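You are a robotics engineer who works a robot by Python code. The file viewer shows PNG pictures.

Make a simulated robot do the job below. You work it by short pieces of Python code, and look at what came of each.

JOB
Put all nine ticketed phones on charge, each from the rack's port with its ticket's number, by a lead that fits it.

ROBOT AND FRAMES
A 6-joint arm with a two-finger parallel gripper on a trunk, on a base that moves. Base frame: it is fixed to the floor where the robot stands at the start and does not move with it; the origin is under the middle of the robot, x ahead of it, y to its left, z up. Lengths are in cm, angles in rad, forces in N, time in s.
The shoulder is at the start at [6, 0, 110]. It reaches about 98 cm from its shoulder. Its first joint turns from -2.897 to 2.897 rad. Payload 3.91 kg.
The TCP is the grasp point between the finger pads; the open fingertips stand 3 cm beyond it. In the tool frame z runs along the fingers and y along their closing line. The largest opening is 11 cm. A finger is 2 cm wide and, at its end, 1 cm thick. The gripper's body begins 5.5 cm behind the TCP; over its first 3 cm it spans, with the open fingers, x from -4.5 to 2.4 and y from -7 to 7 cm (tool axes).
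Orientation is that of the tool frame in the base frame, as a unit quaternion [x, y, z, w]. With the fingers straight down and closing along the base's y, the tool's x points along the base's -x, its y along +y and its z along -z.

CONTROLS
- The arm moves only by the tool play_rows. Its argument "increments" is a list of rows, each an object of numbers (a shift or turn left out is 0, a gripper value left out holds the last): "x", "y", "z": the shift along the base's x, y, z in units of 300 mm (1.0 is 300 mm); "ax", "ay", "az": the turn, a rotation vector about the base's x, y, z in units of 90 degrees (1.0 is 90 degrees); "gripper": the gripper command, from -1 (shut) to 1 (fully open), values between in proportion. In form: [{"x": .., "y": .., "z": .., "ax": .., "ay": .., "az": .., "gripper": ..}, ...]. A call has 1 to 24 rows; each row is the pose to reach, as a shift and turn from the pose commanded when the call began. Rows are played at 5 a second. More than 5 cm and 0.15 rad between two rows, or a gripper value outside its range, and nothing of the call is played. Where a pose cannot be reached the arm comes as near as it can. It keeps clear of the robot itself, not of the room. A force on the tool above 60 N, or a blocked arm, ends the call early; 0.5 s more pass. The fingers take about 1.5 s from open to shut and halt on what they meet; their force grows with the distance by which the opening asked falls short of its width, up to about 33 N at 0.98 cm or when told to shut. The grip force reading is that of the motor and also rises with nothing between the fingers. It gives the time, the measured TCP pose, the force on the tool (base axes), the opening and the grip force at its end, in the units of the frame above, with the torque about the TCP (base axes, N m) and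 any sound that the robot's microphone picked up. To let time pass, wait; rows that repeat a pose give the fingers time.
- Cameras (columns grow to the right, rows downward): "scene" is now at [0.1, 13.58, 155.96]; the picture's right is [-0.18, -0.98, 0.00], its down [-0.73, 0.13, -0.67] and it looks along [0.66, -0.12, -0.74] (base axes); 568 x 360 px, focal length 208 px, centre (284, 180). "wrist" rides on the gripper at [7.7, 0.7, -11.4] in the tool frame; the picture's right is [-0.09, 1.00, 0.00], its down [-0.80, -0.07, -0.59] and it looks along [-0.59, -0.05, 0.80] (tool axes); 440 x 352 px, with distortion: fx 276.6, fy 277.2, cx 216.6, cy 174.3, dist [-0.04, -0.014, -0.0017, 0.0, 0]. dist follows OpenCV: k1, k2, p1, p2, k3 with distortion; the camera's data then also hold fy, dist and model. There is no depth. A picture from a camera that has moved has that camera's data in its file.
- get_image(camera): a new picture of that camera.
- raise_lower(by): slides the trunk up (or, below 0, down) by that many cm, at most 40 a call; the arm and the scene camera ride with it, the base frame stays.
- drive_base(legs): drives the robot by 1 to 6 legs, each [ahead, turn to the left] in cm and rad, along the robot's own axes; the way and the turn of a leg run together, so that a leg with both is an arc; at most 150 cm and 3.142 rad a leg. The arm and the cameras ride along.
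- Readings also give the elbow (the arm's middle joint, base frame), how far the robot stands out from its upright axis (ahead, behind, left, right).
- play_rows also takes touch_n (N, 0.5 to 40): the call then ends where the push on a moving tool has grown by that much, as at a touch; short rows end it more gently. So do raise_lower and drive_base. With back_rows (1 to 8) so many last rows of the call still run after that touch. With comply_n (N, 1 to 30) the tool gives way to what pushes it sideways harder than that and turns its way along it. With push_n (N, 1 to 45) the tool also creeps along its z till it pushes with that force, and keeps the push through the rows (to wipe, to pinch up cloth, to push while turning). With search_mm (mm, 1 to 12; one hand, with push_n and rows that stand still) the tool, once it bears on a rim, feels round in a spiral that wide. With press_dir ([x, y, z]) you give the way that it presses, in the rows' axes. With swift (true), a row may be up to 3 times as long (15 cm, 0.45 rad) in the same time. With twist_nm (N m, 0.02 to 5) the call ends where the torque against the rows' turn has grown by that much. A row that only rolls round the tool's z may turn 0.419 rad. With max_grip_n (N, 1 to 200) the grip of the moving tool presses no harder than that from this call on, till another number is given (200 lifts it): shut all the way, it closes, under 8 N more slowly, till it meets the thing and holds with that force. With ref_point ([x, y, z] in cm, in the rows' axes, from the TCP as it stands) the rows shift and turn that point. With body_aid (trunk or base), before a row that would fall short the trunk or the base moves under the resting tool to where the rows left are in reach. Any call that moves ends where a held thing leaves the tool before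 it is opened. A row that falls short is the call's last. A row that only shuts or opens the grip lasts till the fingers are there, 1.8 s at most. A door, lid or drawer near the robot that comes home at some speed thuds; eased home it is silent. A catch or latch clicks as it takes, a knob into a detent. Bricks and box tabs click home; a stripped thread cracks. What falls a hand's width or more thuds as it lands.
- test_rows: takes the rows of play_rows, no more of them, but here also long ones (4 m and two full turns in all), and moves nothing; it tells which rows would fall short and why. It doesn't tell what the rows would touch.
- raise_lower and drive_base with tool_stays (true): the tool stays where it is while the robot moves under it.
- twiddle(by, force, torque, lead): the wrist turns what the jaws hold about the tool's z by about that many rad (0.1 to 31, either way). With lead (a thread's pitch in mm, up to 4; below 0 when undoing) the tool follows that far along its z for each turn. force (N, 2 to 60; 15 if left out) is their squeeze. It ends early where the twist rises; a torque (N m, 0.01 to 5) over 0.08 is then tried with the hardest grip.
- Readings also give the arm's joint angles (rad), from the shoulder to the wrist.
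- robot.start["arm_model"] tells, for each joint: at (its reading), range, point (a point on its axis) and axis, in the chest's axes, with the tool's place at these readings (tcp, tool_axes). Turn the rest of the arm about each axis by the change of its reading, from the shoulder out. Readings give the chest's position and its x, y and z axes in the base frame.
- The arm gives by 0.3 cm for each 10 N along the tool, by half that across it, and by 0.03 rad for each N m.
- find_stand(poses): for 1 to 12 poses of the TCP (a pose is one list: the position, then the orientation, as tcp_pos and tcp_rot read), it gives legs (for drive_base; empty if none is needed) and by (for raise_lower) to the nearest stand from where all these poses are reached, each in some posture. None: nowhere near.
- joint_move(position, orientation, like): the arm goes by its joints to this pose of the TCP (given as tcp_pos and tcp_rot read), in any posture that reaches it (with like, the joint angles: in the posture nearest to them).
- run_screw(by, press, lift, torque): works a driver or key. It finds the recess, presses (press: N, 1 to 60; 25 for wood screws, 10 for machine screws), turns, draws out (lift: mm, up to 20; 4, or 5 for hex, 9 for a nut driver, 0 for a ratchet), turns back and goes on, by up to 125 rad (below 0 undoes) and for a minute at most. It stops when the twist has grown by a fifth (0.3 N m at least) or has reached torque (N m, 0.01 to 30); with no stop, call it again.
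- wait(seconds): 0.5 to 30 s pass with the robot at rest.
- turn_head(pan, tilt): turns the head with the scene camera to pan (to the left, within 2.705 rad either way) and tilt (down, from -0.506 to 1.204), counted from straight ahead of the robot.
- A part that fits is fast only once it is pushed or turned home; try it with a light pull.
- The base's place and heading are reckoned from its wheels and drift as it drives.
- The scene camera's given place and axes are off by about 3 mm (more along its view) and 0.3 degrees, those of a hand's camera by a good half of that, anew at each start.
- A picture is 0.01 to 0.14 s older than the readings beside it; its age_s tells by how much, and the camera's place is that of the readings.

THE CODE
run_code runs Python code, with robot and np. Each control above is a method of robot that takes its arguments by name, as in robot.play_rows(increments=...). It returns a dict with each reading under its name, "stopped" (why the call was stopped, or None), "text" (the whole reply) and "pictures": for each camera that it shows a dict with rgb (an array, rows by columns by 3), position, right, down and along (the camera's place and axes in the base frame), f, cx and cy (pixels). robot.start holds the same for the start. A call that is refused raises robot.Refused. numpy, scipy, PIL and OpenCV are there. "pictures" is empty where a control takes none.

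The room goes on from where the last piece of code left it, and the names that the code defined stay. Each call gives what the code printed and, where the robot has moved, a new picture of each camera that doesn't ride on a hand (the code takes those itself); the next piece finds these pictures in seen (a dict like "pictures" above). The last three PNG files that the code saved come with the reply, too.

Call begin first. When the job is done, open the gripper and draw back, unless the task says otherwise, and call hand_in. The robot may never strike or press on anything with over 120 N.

Request:
begin()

```text
The code runs in /workdir/runs/start0.
time: 0.0
tcp_pos: [39.49, -16.5, 120.43]
tcp_rot: [0.0, 1.0, 0.0, -0.001]
force: [0.2, -0.2, -0.6]
torque: [0.02, -0.06, 0.01]
grip_width: 11.02
gripper_force: 0.1
joint angles: [0.461, -0.059, 0.0, 1.979, 0.0, 1.22, -0.461]
elbow: [6.86, -0.43, 150.24]
trunk travel left (down, up): [-52.5, 8.5]
robot x, y, heading: [0.05, -0.12, 0.003]
stands out: [44.8, 26.0, 26.3, 26.3]
chest position: [-0.01, -0.05, 110.01]
chest axes: [[1.0, 0.0, 0.0], [0.0, 1.0, 0.0], [0.0, 0.0, 1.0]]
head pan, tilt: [-0.182, 0.84]
at 0 s; pictures: scene
```

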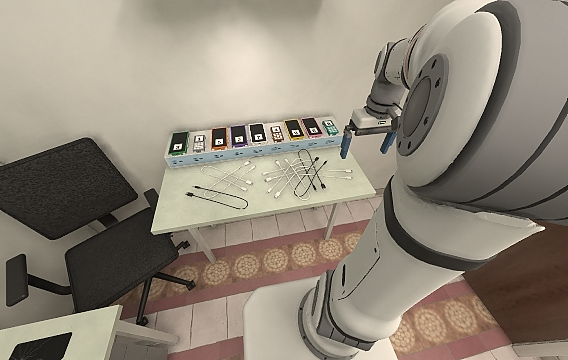

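```python
import numpy as np, cv2
from PIL import Image
print(robot.start.keys())
for k,v in robot.start.items():
    if k not in('pictures','text'): print(k,v)
s=robot.get_image(camera='scene')
print(s.keys()); print({k:v for k,v in s['pictures']['scene'].items() if k!='rgb'})
w=robot.get_image(camera='wrist')
print({k:v for k,v in w['pictures']['wrist'].items() if k!='rgb'})
im=s['pictures']['scene']['rgb']
Image.fromarray(im[100:250,140:390]).resize((1500,900),Image.LANCZOS).save('s.png')
Image.fromarray(w['pictures']['wrist']['rgb']).resize((1320,1056),Image.LANCZOS).save('w.png')
```

```text
dict_keys(['stopped', 'text', 'time', 'tcp_pos', 'tcp_rot', 'force', 'torque', 'grip_width', 'gripper_force', 'joint angles', 'elbow', 'trunk travel left (down, up)', 'robot x, y, heading', 'stands out', 'chest position', 'chest axes', 'head pan, tilt', 'pictures', 'arm_model'])
stopped None
time 0.0
tcp_pos [39.49, -16.5, 120.43]
tcp_rot [0.0, 1.0, 0.0, -0.001]
force [0.2, -0.2, -0.6]
torque [0.02, -0.06, 0.01]
grip_width 11.02
gripper_force 0.1
joint angles [0.461, -0.059, 0.0, 1.979, 0.0, 1.22, -0.461]
elbow [6.86, -0.43, 150.24]
trunk travel left (down, up) [-52.5, 8.5]
robot x, y, heading [0.05, -0.12, 0.003]
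stands out [44.8, 26.0, 26.3, 26.3]
chest position [-0.01, -0.05, 110.01]
chest axes [[1.0, 0.0, 0.0], [0.0, 1.0, 0.0], [0.0, 0.0, 1.0]]
head pan, tilt [-0.182, 0.84]
arm_model {'at': [0.46042, -0.05864, 0.0, 1.97973, 0.0, 1.22051, -0.46042], 'range': [[-2.86234, 2.86234], [-1.46608, 2.05949], [0.0, 0.0], [0.03491, 2.56563], [-2.86234, 2.86234], [-2.00713, 2.00713], [-3.00197, 3.00197]], 'point': [[6.0, 0.0, -15.98], [6.0, 0.0, 0.02], [5.36, 0.31, 11.99], [7.27, -0.64, 40.17], [18.4, -6.15, 39.66], [39.57, -16.65, 31.02], [39.57, -16.65, 24.02]], 'axis': [[0.0, 0.0, -1.0], [0.4443, 0.8959, 0.0], [0.0, 0.0, 0.0], [0.4443, 0.8959, 0.0], [0.8415, -0.4173, -0.3432], [0.4442, 0.8959, 0.0], [0.0001, 0.0, -1.0]], 'slides': [False, False, False, False, False, False, False], 'tcp': [39.57, -16.65, 10.52], 'tool_axes': [[-1.0, 0.0, -0.0001], [0.0, 1.0, 0.0], [0.0001, 0.0, -1.0]]}
dict_keys(['stopped', 'text', 'taken', 'pictures'])
{'position': array([1.0000e-01, 1.3580e+01, 1.5596e+02]), 'right': array([-0.1812, -0.9834,  0.    ]), 'down': array([-0.7318,  0.1348, -0.668 ]), 'along': array([ 0.657 , -0.121 , -0.7441]), 'f': 207.8, 'cx': 284.0, 'cy': 180.0, 'age_s': 0.055}
{'position': array([ 31.87, -15.99, 131.85]), 'right': array([0.088 , 0.9961, 0.0013]), 'down': array([ 0.8012, -0.0717,  0.5942]), 'along': array([ 0.592 , -0.0512, -0.8044]), 'f': 276.6, 'cx': 216.6, 'cy': 174.3, 'fy': 277.2, 'dist': array([-0.04  , -0.014 , -0.0017,  0.    ,  0.    ]), 'model': 'radial', 'age_s': 0.023}
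at 0 s; pictures: s.png, w.png
```

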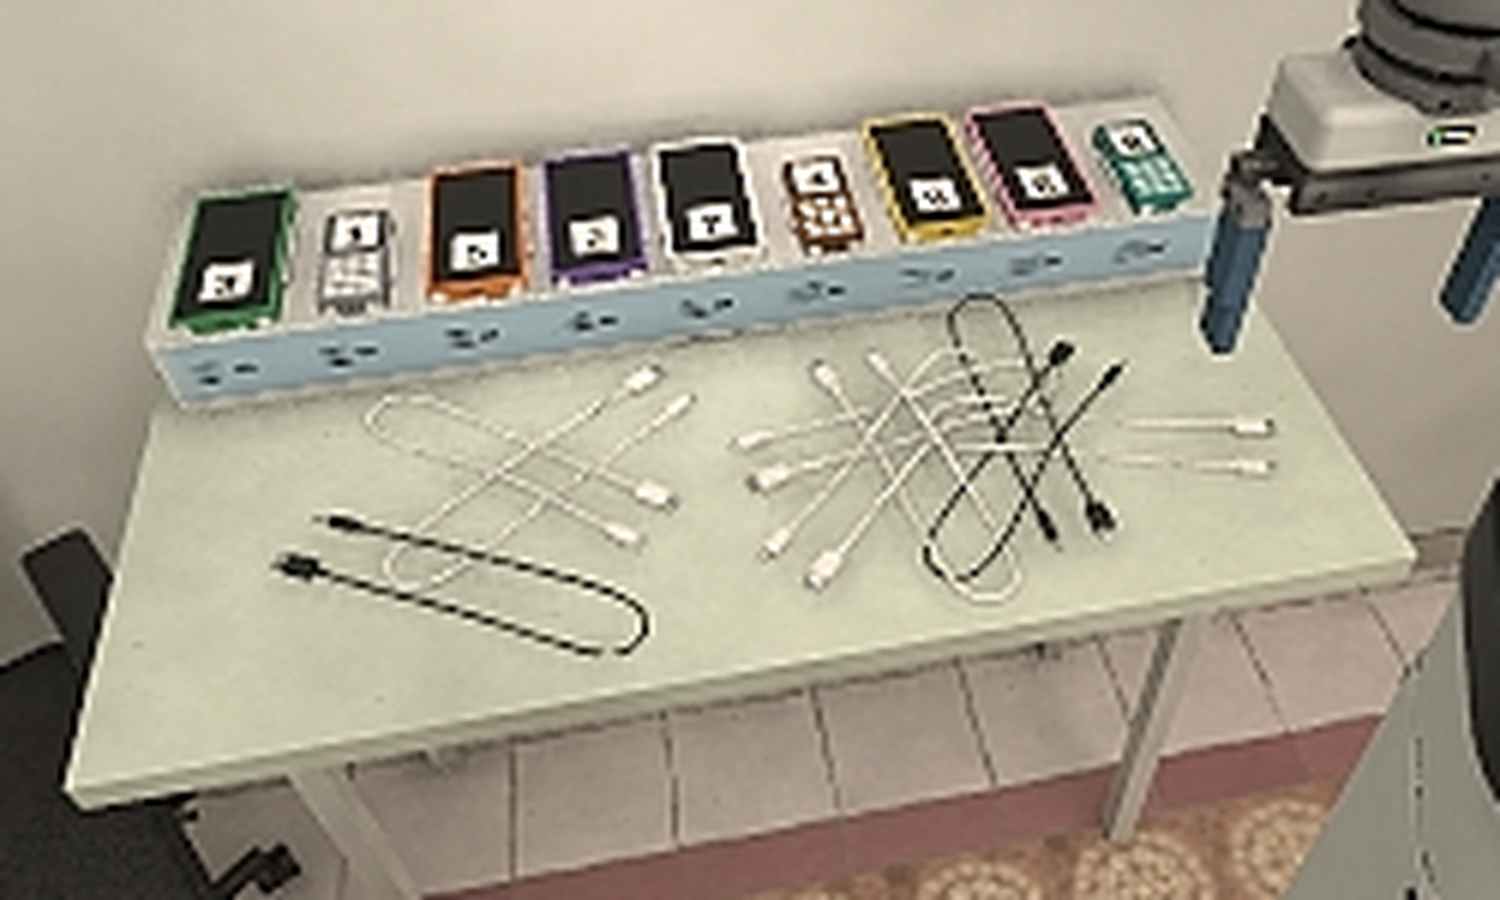

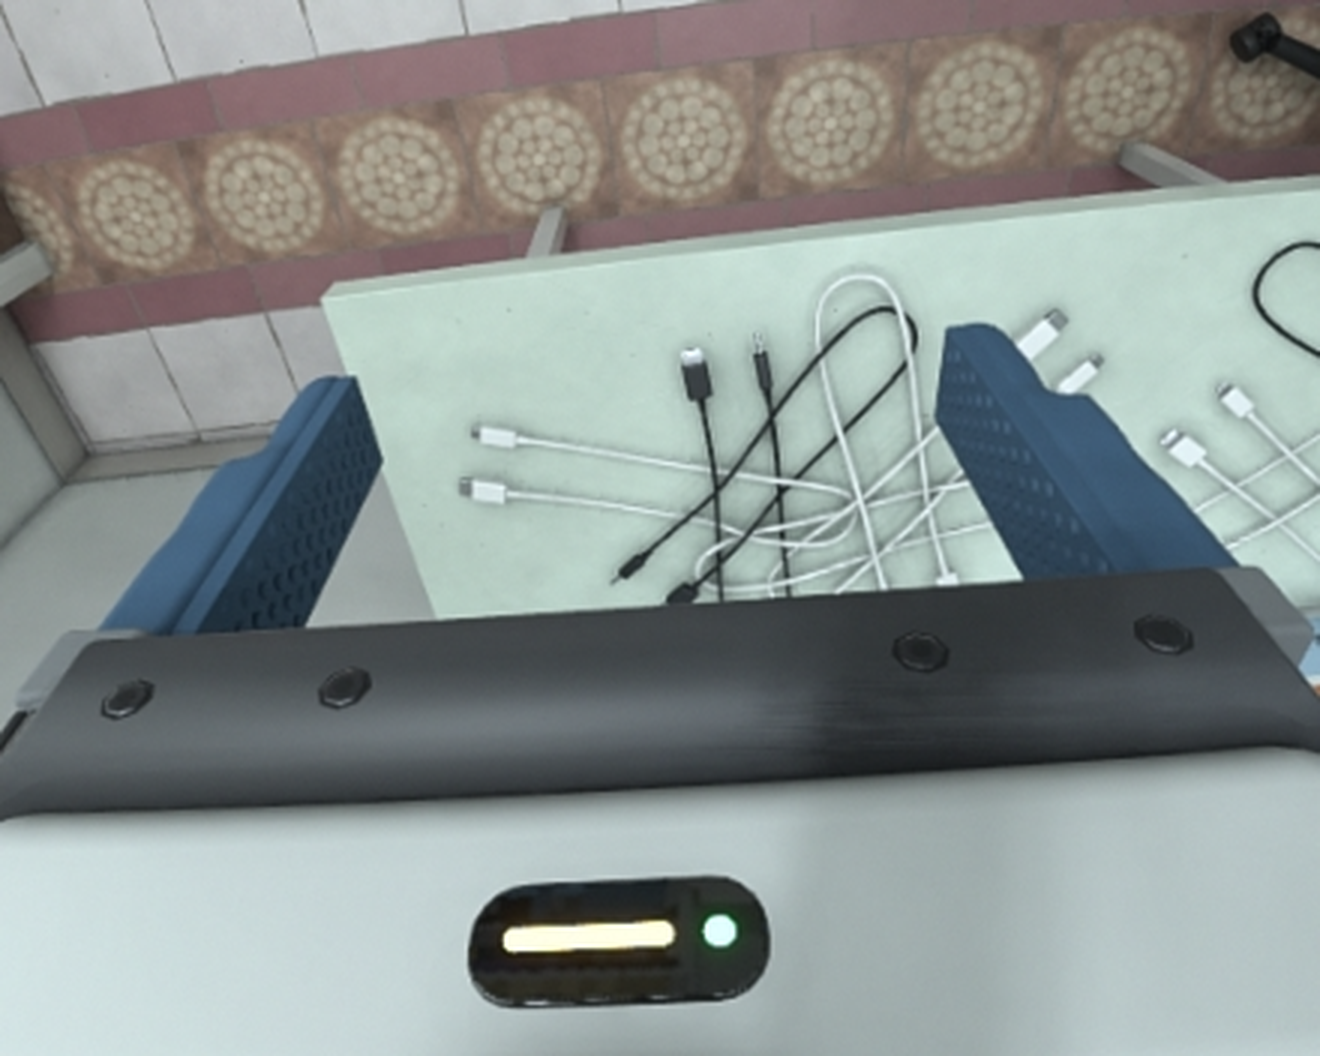

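```python
from scipy.spatial.transform import Rotation as R
import pickle, time
np.set_printoptions(precision=3,suppress=True,linewidth=150)
def Kmat(p): return np.array([[p['f'],0,p['cx']],[0,p.get('fy',p['f']),p['cy']],[0,0,1.]])
def camR(p):
    M=np.array([p['right'],p['down'],p['along']],float).T
    U,_,Vt=np.linalg.svd(M); return U@Vt
def ray(p,uv):
    d=p.get('dist',np.zeros(5))
    xy=cv2.undistortPoints(np.array(uv,float).reshape(1,1,2),Kmat(p),np.array(d,float)).ravel()
    v=camR(p)@np.array([xy[0],xy[1],1.]); return np.array(p['position'],float), v/np.linalg.norm(v)
def proj(p,X):
    X=np.atleast_2d(np.array(X,float)); Xc=(X-p['position'])@camR(p)
    uv,_=cv2.projectPoints(Xc,np.zeros(3),np.zeros(3),Kmat(p),np.array(p.get('dist',np.zeros(5)),float))
    return uv.reshape(-1,2)
def tri(*obs):
    A=np.zeros((3,3));b=np.zeros(3)
    for p,uv in obs:
        o,v=ray(p,uv);M=np.eye(3)-np.outer(v,v);A+=M;b+=M@o
    X=np.linalg.solve(A,b)
    return X,[float(np.linalg.norm(proj(p,X)[0]-uv).round(2)) for p,uv in obs]
def onz(p,uv,z):
    o,v=ray(p,uv); return o+v*(z-o[2])/v[2]
def onplane(p,uv,P,n):
    o,v=ray(p,uv); return o+v*np.dot(np.array(P)-o,n)/np.dot(v,n)
S0=s['pictures']['scene'];W0=w['pictures']['wrist']
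f6=lambda u,v:(140+(u+.5)/6-.5,100+(v+.5)/6-.5)
f3=lambda u,v:((u+.5)/3-.5,(v+.5)/3-.5)
for a,b in [((1415,555),(330,292)),((1252,428),(488,491)),((1250,467),(497,437)),((1100,516),(696,381)),((822,568),(1035,340)),((655,493),(1186,449))]:
    print(tri((S0,f6(*a)),(W0,f3(*b))))
for a in [(68,790),(1415,555),(180,408),(1200,278),(150,345),(1200,215)]:
    print(a,onz(S0,f6(*a),75))
```

```text
(array([ 47.782, -35.56 ,  85.888]), [0.85, 2.09])
(array([ 63.632, -30.001,  83.849]), [0.62, 1.43])
(array([ 59.671, -28.457,  83.598]), [1.03, 2.38])
(array([ 56.381, -14.948,  84.282]), [0.99, 2.33])
(array([55.643,  6.426, 83.766]), [0.99, 2.3])
(array([64.09, 17.88, 84.83]), [1.13, 2.55])
(68, 790) [52.881 61.865 75.   ]
(1415, 555) [ 55.391 -42.859  75.   ]
(180, 408) [92.128 60.994 75.   ]
(1200, 278) [ 93.053 -38.245  75.   ]
(150, 345) [101.753  65.416  75.   ]
(1200, 215) [103.259 -42.075  75.   ]
at 0 s; pictures: none, as the robot has not moved
```

```python
ST={'r':robot.start,'g':1.0}
def upd(r):
    if 'tcp_pos' in r: ST['r']=r
    return r
def pos(): return np.array(ST['r']['tcp_pos'],float)
def rot(): return R.from_quat(ST['r']['tcp_rot'])
def brief(r=None):
    r=r or ST['r']
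    print('t',r['time'],'p',r['tcp_pos'],'q',r['tcp_rot'],'F',r['force'],'T',r['torque'],'w',r['grip_width'],r['gripper_force'],'stop',r['stopped'], [ (k,r[k]) for k in r if 'sound' in k or 'heard' in k])
def gcmd(wd): return float(np.clip(wd/11*2-1,-1,1))
def row(dp,rv=(0,0,0),g=None):
    d=dict(x=dp[0]/30,y=dp[1]/30,z=dp[2]/30,ax=rv[0]/(np.pi/2),ay=rv[1]/(np.pi/2),az=rv[2]/(np.pi/2))
    d={k:float(v) for k,v in d.items()}
    if g is not None: d['gripper']=float(g)
    return d
def play(rows,**kw):
    r=upd(robot.play_rows(increments=rows,**kw)); return r
def mkrows(p,Rt=None,step=4.0,astep=0.12,g=None):
    dp=np.array(p,float)-pos(); rv=np.zeros(3) if Rt is None else (Rt*rot().inv()).as_rotvec()
    n=int(max(1,np.ceil(np.linalg.norm(dp)/step),np.ceil(np.linalg.norm(rv)/astep)))
    return [row(dp*(i+1)/n,rv*(i+1)/n,g) for i in range(n)]
def move(p,Rt=None,step=4.0,astep=0.12,g=None,verbose=False,**kw):
    for it in range(10):
        rows=mkrows(p,Rt,step,astep,g)
        r=play(rows[:24],**kw)
        if r['stopped'] or len(rows)<=24: break
    err=np.linalg.norm(pos()-p); ae=0 if Rt is None else (Rt*rot().inv()).magnitude()
    if r['stopped'] or err>0.4 or ae>0.03 or verbose: print('move err %.2f %.3f'%(err,ae)); brief(r); 
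    if r['stopped'] or err>0.4 or ae>0.03: print(r['text'][:400])
    return r
RD=R.from_quat([0,1,0,0])
def ori(yaw=0,pitch=0,roll=0):
    # pitch>0: fingers lean forward (toward +x at yaw 0); degrees
    return R.from_euler('z',yaw,degrees=True)*R.from_euler('x',roll,degrees=True)*R.from_euler('y',-pitch,degrees=True)*RD
PICS={}
def snap(name=None,cam='wrist'):
    p=robot.get_image(camera=cam)['pictures'][cam]
    p['tcp']=pos();p['rot']=rot()
    if name: PICS[name]=p
    return p
def show(p,fn,box=None,sc=3,flip=True,marks=None,grid=20,gain=None):
    im=p['rgb'];H,W=im.shape[:2]
    if box is None: box=(0,0,W,min(H,230) if W==440 else H)
    x0,y0,x1,y1=[int(round(v)) for v in box]; x0=max(x0,0);y0=max(y0,0);x1=min(x1,W);y1=min(y1,H)
    c=im[y0:y1,x0:x1]
    if gain is not None:
        c=np.clip((c.astype(float)-gain[0])*255/(gain[1]-gain[0]),0,255).astype(np.uint8)
    c=cv2.resize(c,None,fx=sc,fy=sc,interpolation=cv2.INTER_CUBIC)
    flip=flip and W==440
    if flip: c=np.ascontiguousarray(c[::-1,::-1])
    def T(u,v):
        a=(u-x0+.5)*sc-.5;b=(v-y0+.5)*sc-.5
        if flip: a=c.shape[1]-1-a;b=c.shape[0]-1-b
        return int(round(a)),int(round(b))
    if grid:
        for u in range((x0+grid-1)//grid*grid,x1,grid):
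            a,_=T(u,0);cv2.line(c,(a,0),(a,8),(255,0,0),1);cv2.putText(c,str(u),(a-12,20),0,0.4,(255,0,0),1)
        for v in range((y0+grid-1)//grid*grid,y1,grid):
            _,b=T(0,v);cv2.line(c,(0,b),(8,b),(255,0,0),1);cv2.putText(c,str(v),(10,b+4),0,0.4,(255,0,0),1)
    if marks is not None:
        for m in marks: cv2.drawMarker(c,T(m[0],m[1]),(255,0,255),cv2.MARKER_CROSS,9,1)
    if fn: Image.fromarray(c).save(fn)
    return c
print(ori(0,30).apply([0,0,1]))
r=move([58,-12,112],ori(0,-15)); brief(r); a=snap('a1'); show(a,'a.png')
r=move([58,10,112],ori(0,-15)); a=snap('a2'); show(a,'b.png')
r=move([58,32,112],ori(0,-15)); a=snap('a3'); show(a,'c.png'); print(r['text'])
```

```text
[ 0.5    0.    -0.866]
move err 0.51 0.005
t 1.9 p [58.41, -12.29, 111.93] q [0.001, 0.991, -0.002, -0.13] F [-0.7, 0.7, 0.3] T [-0.01, 0.02, 0.02] w 11.02 0.0 stop None []
time: 1.9
tcp_pos: [58.41, -12.29, 111.93]
tcp_rot: [0.001, 0.991, -0.002, -0.13]
force: [-0.7, 0.7, 0.3]
torque: [-0.01, 0.02, 0.02]
grip_width: 11.02
gripper_force: 0.0
joint angles: [0.209, 0.529, 0.0, 1.44, -0.058, 1.429, -0.194]
elbow: [28.66, -4.94, 142.88]
joints allow a turn about the tool's z of: [3.142, -2.793]
trunk travel left (down, up): [-52.5, 8.5]
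robot x, y, heading: [0.05, -0.12,
t 1.9 p [58.41, -12.29, 111.93] q [0.001, 0.991, -0.002, -0.13] F [-0.7, 0.7, 0.3] T [-0.01, 0.02, 0.02] w 11.02 0.0 stop None []
time: 5.1
tcp_pos: [57.94, 31.88, 111.98]
tcp_rot: [0.0, 0.992, 0.0, -0.128]
force: [0.0, 0.5, 0.6]
torque: [0.03, -0.01, 0.0]
grip_width: 11.02
gripper_force: 0.1
joint angles: [-0.508, 0.705, 0.0, 1.134, 0.124, 1.531, 0.489]
elbow: [31.36, 13.87, 138.21]
joints allow a turn about the tool's z of: [2.443, -3.491]
trunk travel left (down, up): [-52.5, 8.5]
robot x, y, heading: [0.05, -0.12, 0.003]
stands out: [69.3, 26.0, 38.8, 26.3]
chest position: [0.01, -0.07, 110.02]
chest axes: [[1.0, 0.0, -0.0002], [0.0, 1.0, 0.0002], [0.0002, -0.0002, 1.0]]
head pan, tilt: [-0.182, 0.84]
at 5 s; pictures: scene, a.png, b.png, c.png
```

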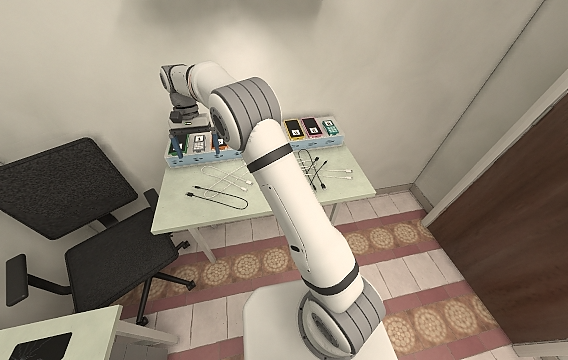

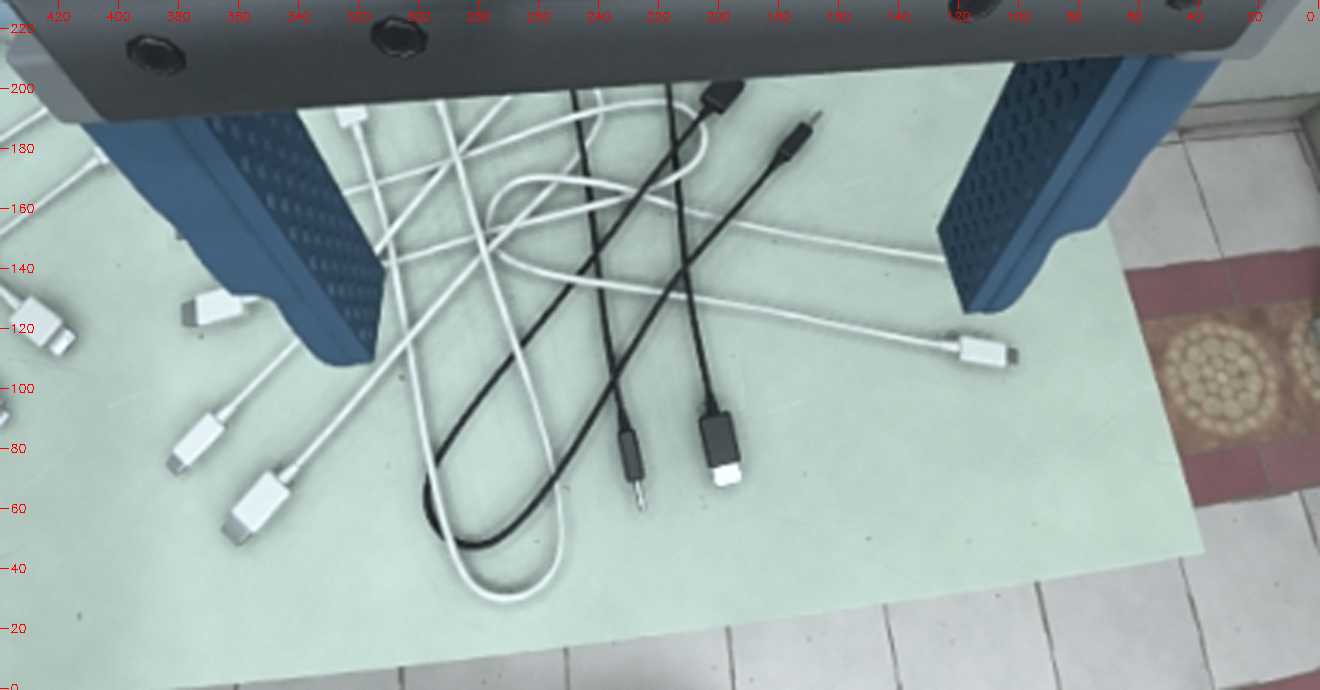

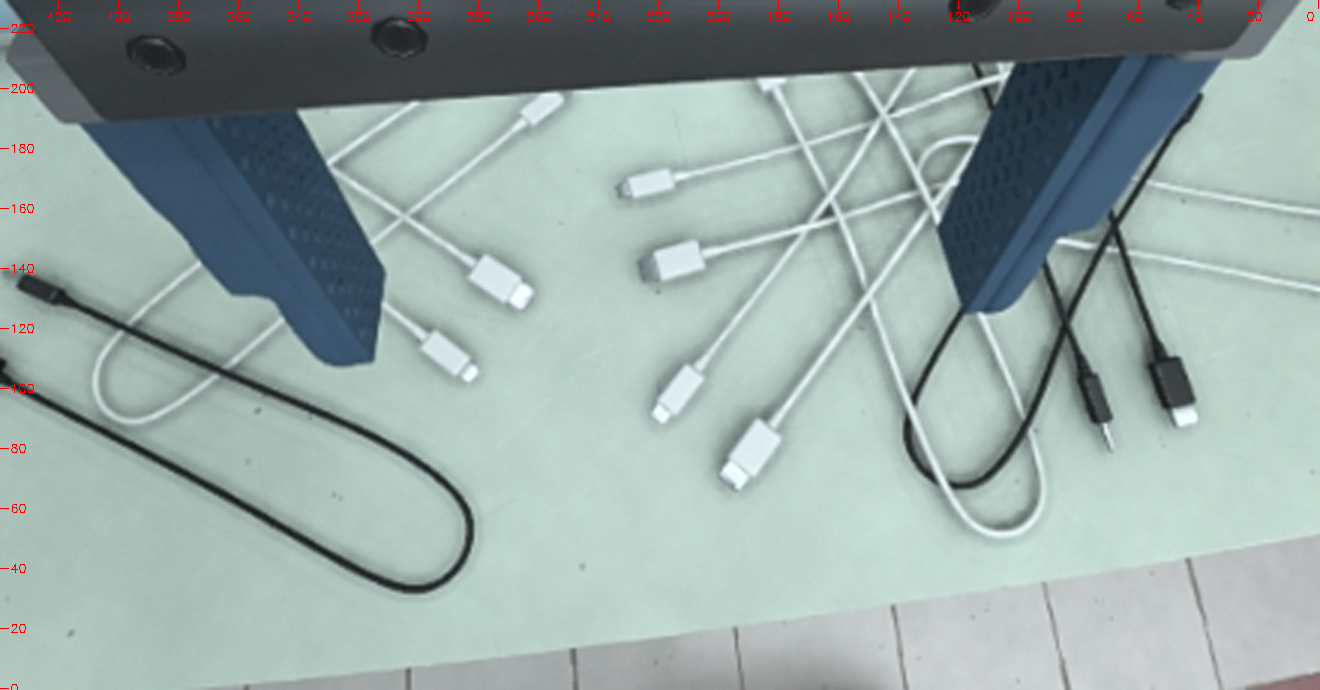

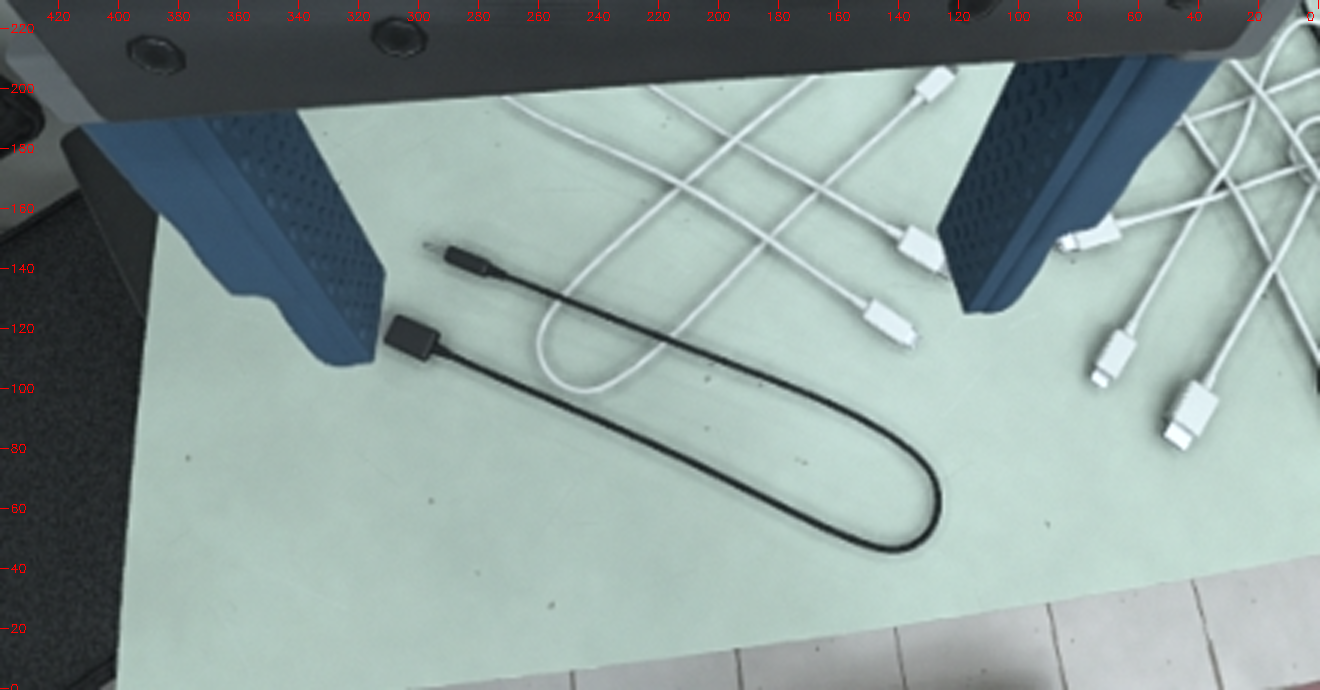

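```python
ims=[]
for i,y in enumerate([38,12,-14]):
    r=move([66,y,101],ori(0,38)); a=snap('b%d'%i); show(a,'abc'[i]+'.png')
print(r['text'])
```

```text
time: 10.8
tcp_pos: [65.96, -13.99, 101.13]
tcp_rot: [-0.001, 0.946, -0.001, 0.325]
force: [0.3, -0.3, -0.3]
torque: [-0.01, 0.01, -0.02]
grip_width: 11.02
gripper_force: 0.1
joint angles: [0.286, 0.504, 0.0, 1.939, -1.871, -0.18, 1.648]
elbow: [27.51, -6.39, 143.3]
joints allow a turn about the tool's z of: [1.396, -4.712]
trunk travel left (down, up): [-52.5, 8.5]
robot x, y, heading: [0.05, -0.12, 0.003]
stands out: [68.6, 26.0, 26.3, 26.3]
chest position: [-0.0, -0.02, 110.01]
chest axes: [[1.0, 0.0, -0.0001], [0.0, 1.0, -0.0003], [0.0001, 0.0003, 1.0]]
head pan, tilt: [-0.182, 0.84]
at 11 s; pictures: scene, a.png, b.png, c.png
```

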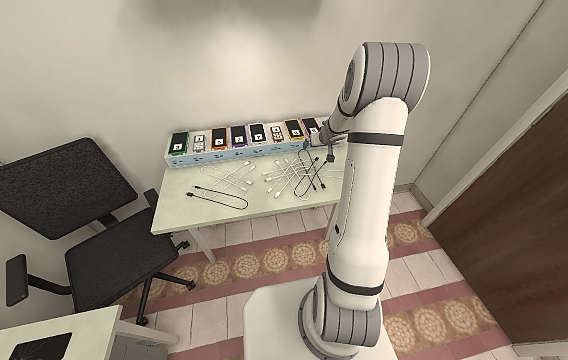

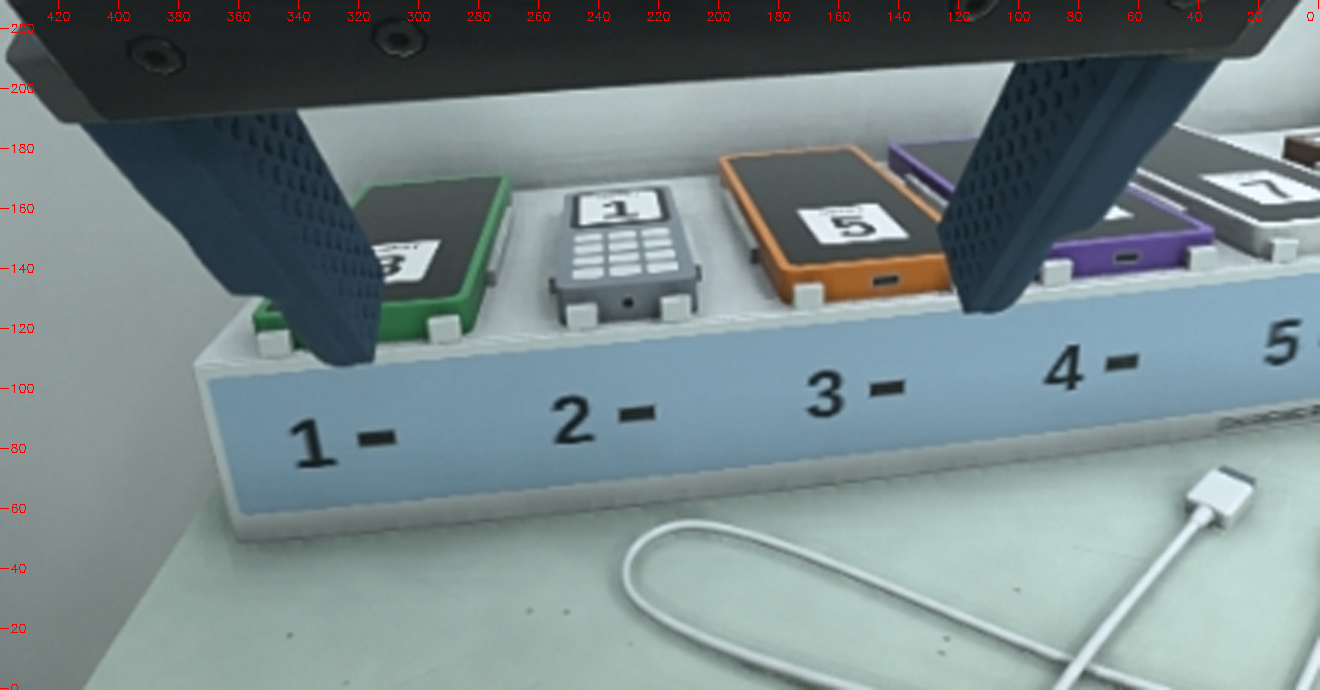

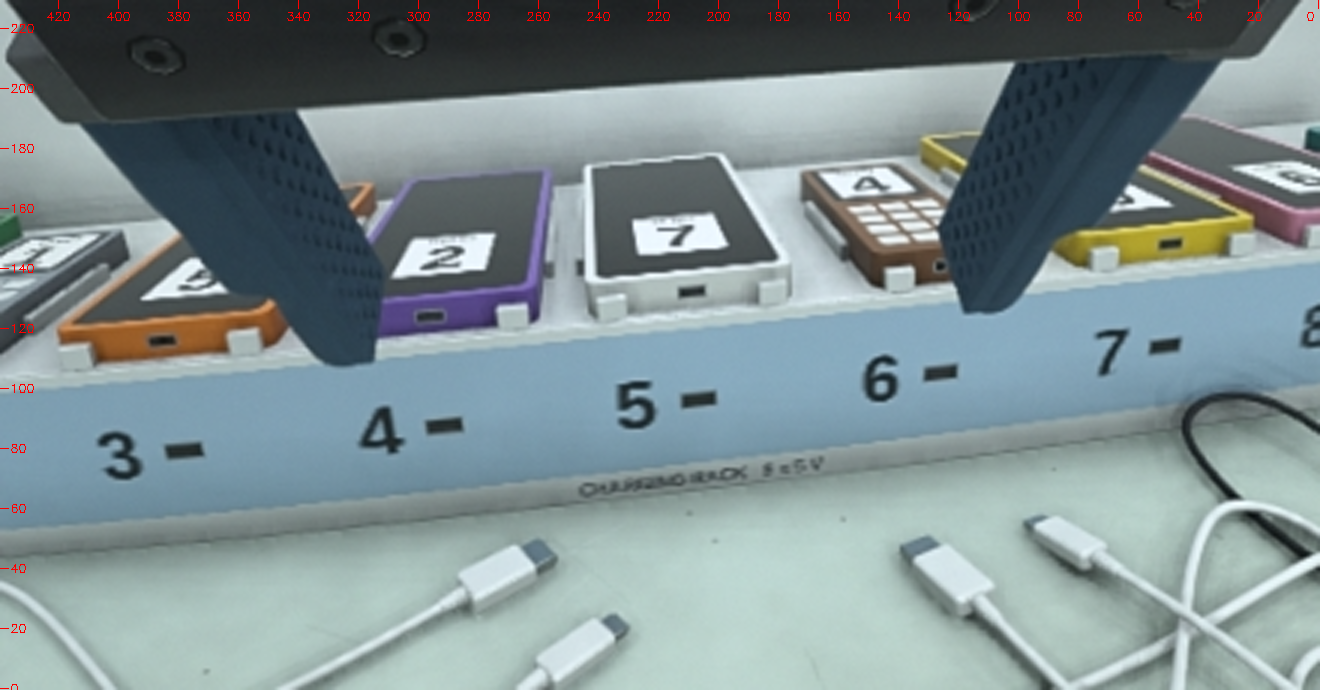

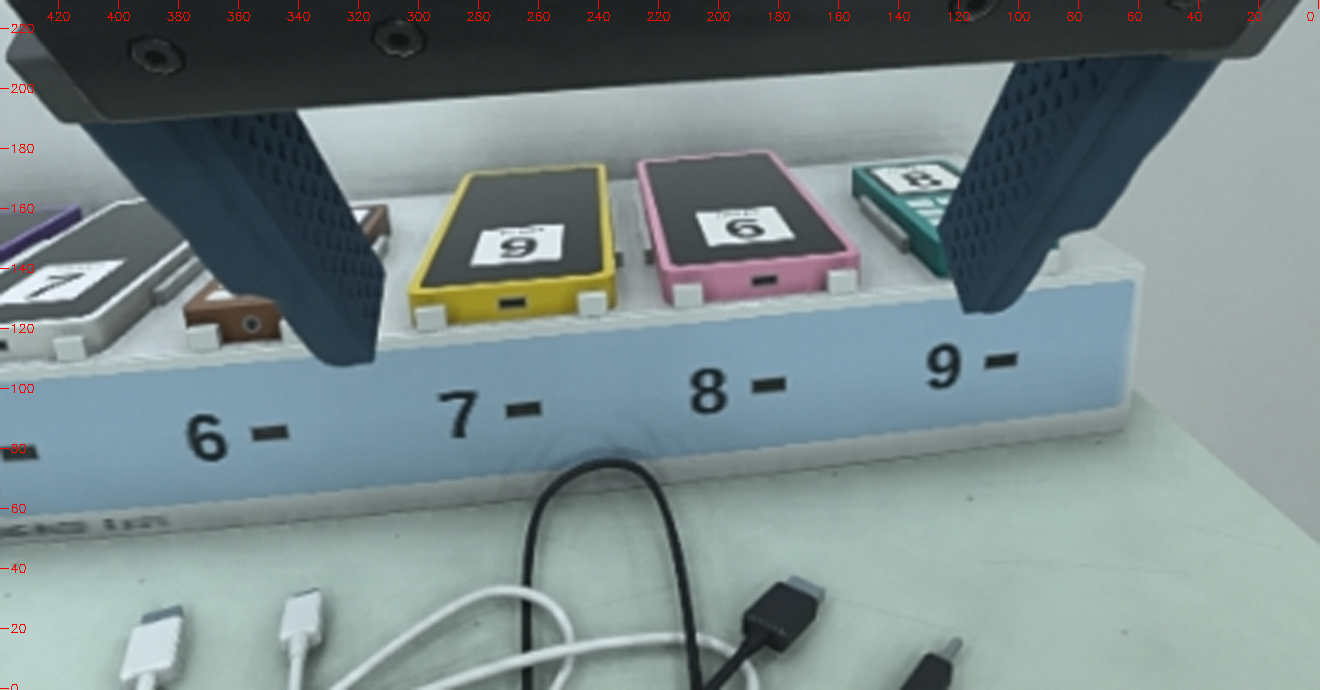

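```python
r=move([48,-14,118],ori(0,0)); brief(r)
print(r['joint angles'])
r=upd(robot.drive_base(legs=[[0,0.42],[19.5,0],[0,-0.42]])); print(r['text'])
```

```text
move err 13.98 0.403
t 12.1 p [58.08, -14.16, 108.31] q [-0.003, 0.98, 0.011, 0.2] F [-0.5, 0.4, 0.2] T [-0.02, -0.01, 0.02] w 11.02 0.0 stop None []
time: 12.1
tcp_pos: [58.08, -14.16, 108.31]
tcp_rot: [-0.003, 0.98, 0.011, 0.2]
force: [-0.5, 0.4, 0.2]
torque: [-0.02, -0.01, 0.02]
grip_width: 11.02
gripper_force: 0.0
joint angles: [0.321, 0.291, 0.0, 1.95, -2.854, -0.541, 2.594]
elbow: [20.24, -5.18, 147.39]
out of reach, approached as far as the arm can: row 4 (row 4: joint 4 at its end (1 is at the shoulder); short by 3.7 cm and 0.122 rad)
j
t 12.1 p [58.08, -14.16, 108.31] q [-0.003, 0.98, 0.011, 0.2] F [-0.5, 0.4, 0.2] T [-0.02, -0.01, 0.02] w 11.02 0.0 stop None []
[0.321, 0.291, 0.0, 1.95, -2.854, -0.541, 2.594]
time: 16.9
tcp_pos: [75.93, -4.2, 108.36]
tcp_rot: [-0.012, 0.98, 0.011, 0.198]
force: [0.5, 0.2, 0.1]
torque: [-0.01, -0.02, 0.0]
grip_width: 11.02
gripper_force: 0.0
joint angles: [0.318, 0.291, 0.0, 1.95, -2.868, -0.541, 2.606]
elbow: [38.14, 4.89, 147.17]
trunk travel left (down, up): [-52.5, 8.5]
robot x, y, heading: [17.66, 8.93, 0.011]
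stands out: [60.3, 26.0, 26.3, 26.3]
chest position: [17.55, 9.08, 109.91]
chest axes: [[0.9999, 0.0145, 0.0], [-0.0145, 0.9999, -0.0001], [0.0, 0.0001, 1.0]]
head pan, tilt: [-0.182, 0.84]
at 17 s; pictures: scene
```

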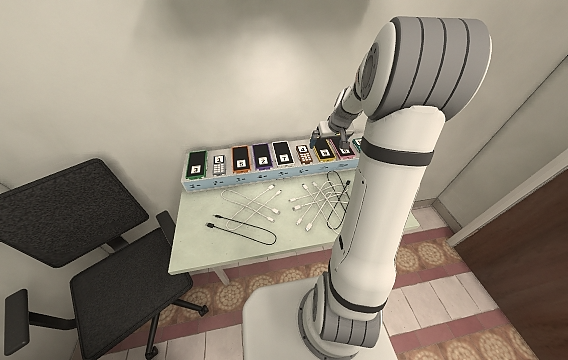

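```python
class Fail(Exception): pass
def move(p,Rt=None,step=4.0,astep=0.12,g=None,verbose=False,strict=True,**kw):
    p=np.array(p,float)
    for it in range(10):
        rows=mkrows(p,Rt,step,astep,g)
        r=play(rows[:24],**kw)
        if r['stopped'] or len(rows)<=24 or 'out of reach' in r['text']: break
    err=np.linalg.norm(pos()-p); ae=0 if Rt is None else (Rt*rot().inv()).magnitude()
    bad=r['stopped'] or err>0.8 or ae>0.05
    if verbose or bad: print('move err %.2f %.3f'%(err,ae)); brief(r)
    if bad and strict: print(r['text']); raise Fail('move')
    return r
print(robot.test_rows(increments=mkrows([66,2,120],ori(0,30)))['text'])
```

```text
would fall short: row 4, 5 (row 4: joint 4 at its end (1 is at the shoulder); short by 1.2 cm and 0.017 rad; another posture of the arm reaches the last pose; with body_aid the robot looks for a place from which the rows are in reach)
at 17 s; pictures: scene
```

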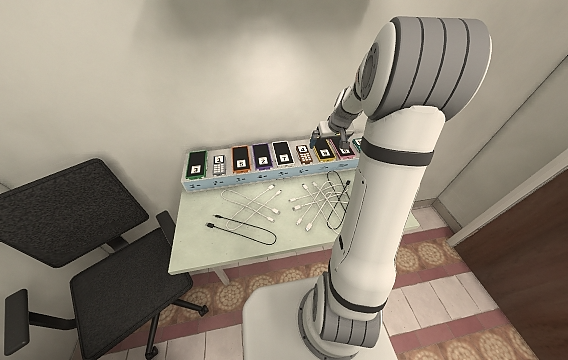

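```python
for tgt,o in [([68,-6,116],ori(0,35)),([68,-6,116],ori(-8,35)),([68,-6,116],ori(8,35))]:
    t=robot.test_rows(increments=mkrows(tgt,o))['text']; print(t)
    if 'would fall short' not in t: break
move(tgt,o,verbose=True); print(ST['r']['joint angles'])
r=upd(robot.joint_move(position=[60,0,118],orientation=list(ori(0,0).as_quat()),like=[0.2,0,0,1.98,0,1.2,-0.2])); print(r['text'])
```

```text
every row is in reach
move err 0.39 0.006
t 18.0 p [68.31, -5.79, 115.91] q [0.0, 0.954, -0.003, 0.301] F [-0.4, 0.1, -0.5] T [0.0, -0.02, -0.02] w 11.02 0.1 stop None []
[0.438, -0.014, 0.0, 2.169, -2.606, -0.473, 2.3]
time: 21.7
tcp_pos: [59.97, -0.05, 117.99]
tcp_rot: [0.0, 1.0, -0.001, 0.001]
force: [0.3, -0.1, 0.1]
torque: [0.01, 0.01, 0.03]
grip_width: 11.02
gripper_force: 0.0
joint angles: [0.262, -0.038, 0.0, 2.028, 0.0, 1.148, -0.248]
elbow: [25.88, 8.63, 150.4]
trunk travel left (down, up): [-52.5, 8.5]
robot x, y, heading: [17.65, 8.93, 0.011]
stands out: [47.2, 26.0, 26.3, 26.3]
chest position: [17.53, 9.02, 109.92]
chest axes: [[0.9999, 0.0142, -0.0002], [-0.0142, 0.9999, -0.0001], [0.0002, 0.0001, 1.0]]
head pan, tilt: [-0.182, 0.84]
at 22 s; pictures: scene
```

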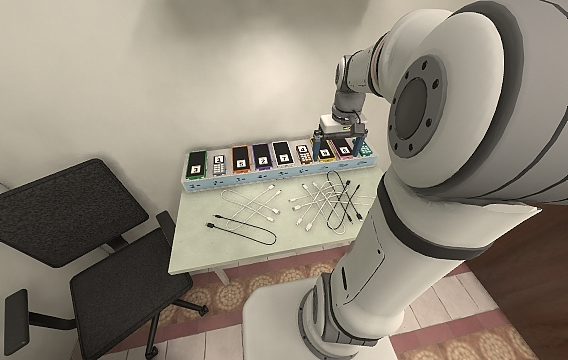

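```python
ff=lambda a,b:(440-(a+.5)/3-.5,230-(b+.5)/3-.5)
B0,B1,B2=PICS['b0'],PICS['b1'],PICS['b2']
for nm,o in [('p3',[(B0,ff(887,389)),(B1,ff(183,451))]),('p4',[(B0,ff(1121,362)),(B1,ff(444,426))]),('p6',[(B1,ff(940,373)),(B2,ff(270,433))]),('p7',[(B1,ff(1164,346)),(B2,ff(523,409))]),
             ('s3',[(B0,ff(885,280)),(B1,ff(162,341))]),('s4',[(B0,ff(1126,258)),(B1,ff(429,317))]),('s7',[(B1,ff(1170,244)),(B2,ff(511,303))])]:
    print(nm,tri(*o))
A1,A2,A3=PICS['a1'],PICS['a2'],PICS['a3']
print(tri((A1,ff(505,597)),(A2,ff(1003,534))), tri((A2,ff(258,410)),(A3,ff(707,379))),tri((A2,ff(70,633)),(A3,ff(551,605))),tri((A1,ff(79,616)),(A2,ff(582,566))))
AM=robot.start['arm_model']
JI=[0,1,3,4,5,6]
def fk(q,chest=None):
    # q: 7 readings
    Rm=np.eye(3);t=np.zeros(3)
    for j in JI:
        a=np.array(AM['axis'][j]);a=a/np.linalg.norm(a);P=np.array(AM['point'][j])
        Rj=R.from_rotvec(a*(q[j]-AM['at'][j])).as_matrix()
        t=t+Rm@(P-Rj@P);Rm=Rm@Rj
    C=np.array(ST['r']['chest axes']).T;c=np.array(ST['r']['chest position'])
    return c+C@(Rm@np.array(AM['tcp'])+t), R.from_matrix(C@Rm@np.array(AM['tool_axes']).T)
from scipy.optimize import least_squares
def ik(p,Rt,q0=None):
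    q0=np.array([0,0.3,0,1.7,0,1.2,0] if q0 is None else q0,float)
    def f(x):
        q=q0.copy();q[JI]=x;a,b=fk(q)
        return np.r_[a-p,30*(b*Rt.inv()).as_rotvec(),0.01*(x-q0[JI])]
    s=least_squares(f,q0[JI]);q=q0.copy();q[JI]=s.x
    return q,float(np.linalg.norm(s.fun[:6]))
print(fk(ST['r']['joint angles'])[0],pos())
for y in (45,9,-27):
  for pt in (0,15,25,35):
    print(y,pt,*ik([78,y,91],ori(0,pt)))
```

```text
p3 (array([80.273, 29.658, 88.037]), [0.59, 0.61])
p4 (array([80.637, 20.059, 88.019]), [0.83, 0.88])
p6 (array([81.161,  0.81 , 87.97 ]), [0.47, 0.49])
p7 (array([81.416, -8.793, 88.017]), [0.58, 0.61])
s3 (array([80.751, 29.675, 92.319]), [0.73, 0.75])
s4 (array([81.016, 20.097, 92.305]), [0.65, 0.69])
s7 (array([81.732, -8.745, 92.342]), [0.46, 0.49])
(array([50.116, -5.084, 84.87 ]), [0.3, 0.29]) (array([58.532, 29.276, 83.744]), [0.53, 0.52]) (array([49.261, 37.211, 83.819]), [0.42, 0.43]) (array([50.515, 14.006, 84.293]), [0.56, 0.56])
[ 60.039  -0.13  117.934] [ 59.97  -0.05 117.99]
45 0 [-0.568  0.91   0.     1.331 -0.     0.901  0.583] 4.753952201652273e-06
45 15 [-0.616  0.827  0.     1.527 -0.277  0.592  0.846] 9.649809407582993e-06
45 25 [-0.651  0.796  0.     1.636 -0.658  0.441  1.227] 2.226261360071171e-05
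45 35 [-0.685  0.787  0.     1.727  1.9   -0.4   -1.324] 4.699232092418733e-05
9 0 [ 0.016  0.697  0.     1.776  0.     0.669 -0.002] 2.8447257191869667e-06
9 15 [ 0.016  0.623  0.     1.962  0.002  0.295 -0.004] 5.777242023836247e-06
9 25 [ 0.016  0.599  0.     2.072  0.027  0.034 -0.029] 1.043080335252322e-05
9 35 [ 0.017  0.599  0.     2.168 -0.006 -0.236  0.004] 9.998150554005218e-06
-27 0 [ 0.6    0.912  0.     1.325  0.     0.904 -0.585] 4.826223958928426e-06
-27 15 [ 0.648  0.83   0.     1.522  0.277  0.595 -0.848] 9.642767360518093e-06
-27 25 [ 0.682  0.799  0.     1.631  0.655  0.444 -1.227] 2.2058877994103488e-05
-27 35 [ 0.716  0.789  0.     1.722 -1.907 -0.403  1.328] 4.686077343510142e-05
at 22 s; pictures: none, as the robot has not moved
```

```python
r=upd(robot.raise_lower(by=-10)); brief(r); print(r['chest position'],r['robot x, y, heading'])
for y in (45,9,-27):
  for pt in (0,20,30):
    print(y,pt,*ik([73,y,97],ori(0,pt)))
PY=lambda n: 29.66-(n-3)*9.61
ims=[]
for n in range(1,10):
    move([73,PY(n)-0.7,97],ori(0,20)); robot.wait(seconds=0.5); a=snap('c%d'%n)
    ims.append(show(a,None,box=(160,80,280,200),sc=4))
Image.fromarray(np.vstack([np.hstack(ims[i*3:i*3+3]) for i in range(3)])).save('a.png')
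show(PICS['c5'],'b.png');print(ST['r']['text'])
```

```text
t 23.5 p [60.02, 0.1, 108.0] q [0.001, 1.0, 0.0, 0.002] F [0.7, 0.0, 0.1] T [-0.04, -0.02, 0.03] w 11.02 0.2 stop None []
[17.48, 9.09, 99.93] [17.65, 8.93, 0.011]
45 0 [-0.612  0.617  0.     1.409 -0.     1.116  0.626] 4.351820388524735e-06
45 20 [-0.686  0.5    0.     1.646 -0.329  0.751  0.914] 9.146431972301965e-06
45 30 [-0.725  0.466  0.     1.751 -0.623  0.616  1.199] 1.6256327038549685e-05
9 0 [ 0.018  0.353  0.     1.846 -0.     0.943 -0.003] 1.711123671022041e-06
9 20 [ 0.018  0.221  0.     2.081  0.003  0.491 -0.006] 5.064223452262392e-06
9 30 [ 0.019  0.177  0.     2.193  0.009  0.248 -0.012] 6.872474434056811e-06
-27 0 [ 0.645  0.622  0.     1.4    0.     1.119 -0.631] 4.449365629884839e-06
-27 20 [ 0.719  0.505  0.     1.637  0.329  0.756 -0.918] 9.145986114674763e-06
-27 30 [ 0.759  0.471  0.     1.742  0.621  0.621 -1.2  ] 1.6142768644444682e-05
time: 38.6
tcp_pos: [72.83, -28.67, 96.67]
tcp_rot: [0.001, 0.985, -0.001, 0.174]
force: [-0.5, 0.4, 0.0]
torque: [0.04, -0.01, -0.01]
grip_width: 11.02
gripper_force: 0.0
joint angles: [0.744, 0.532, 0.0, 1.606, 0.335, 0.766, -0.944]
elbow: [41.28, -6.47, 132.58]
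joints allow a turn about the tool's z of: [3.84, -1.92]
trunk travel left (down, up): [-42.5, 18.5]
robot x, y, heading: [17.65, 8.93, 0.011]
stands out: [57.1, 26.0, 26.3, 45.6]
chest position: [17.48, 9.12, 99.93]
chest axes: [[0.9999, 0.0144, -0.0001], [-0.0144, 0.9999, -0.0003], [0.0001, 0.0003, 1.0]]
head pan, tilt: [-0.182, 0.84]
at 39 s; pictures: scene, a.png, b.png
```

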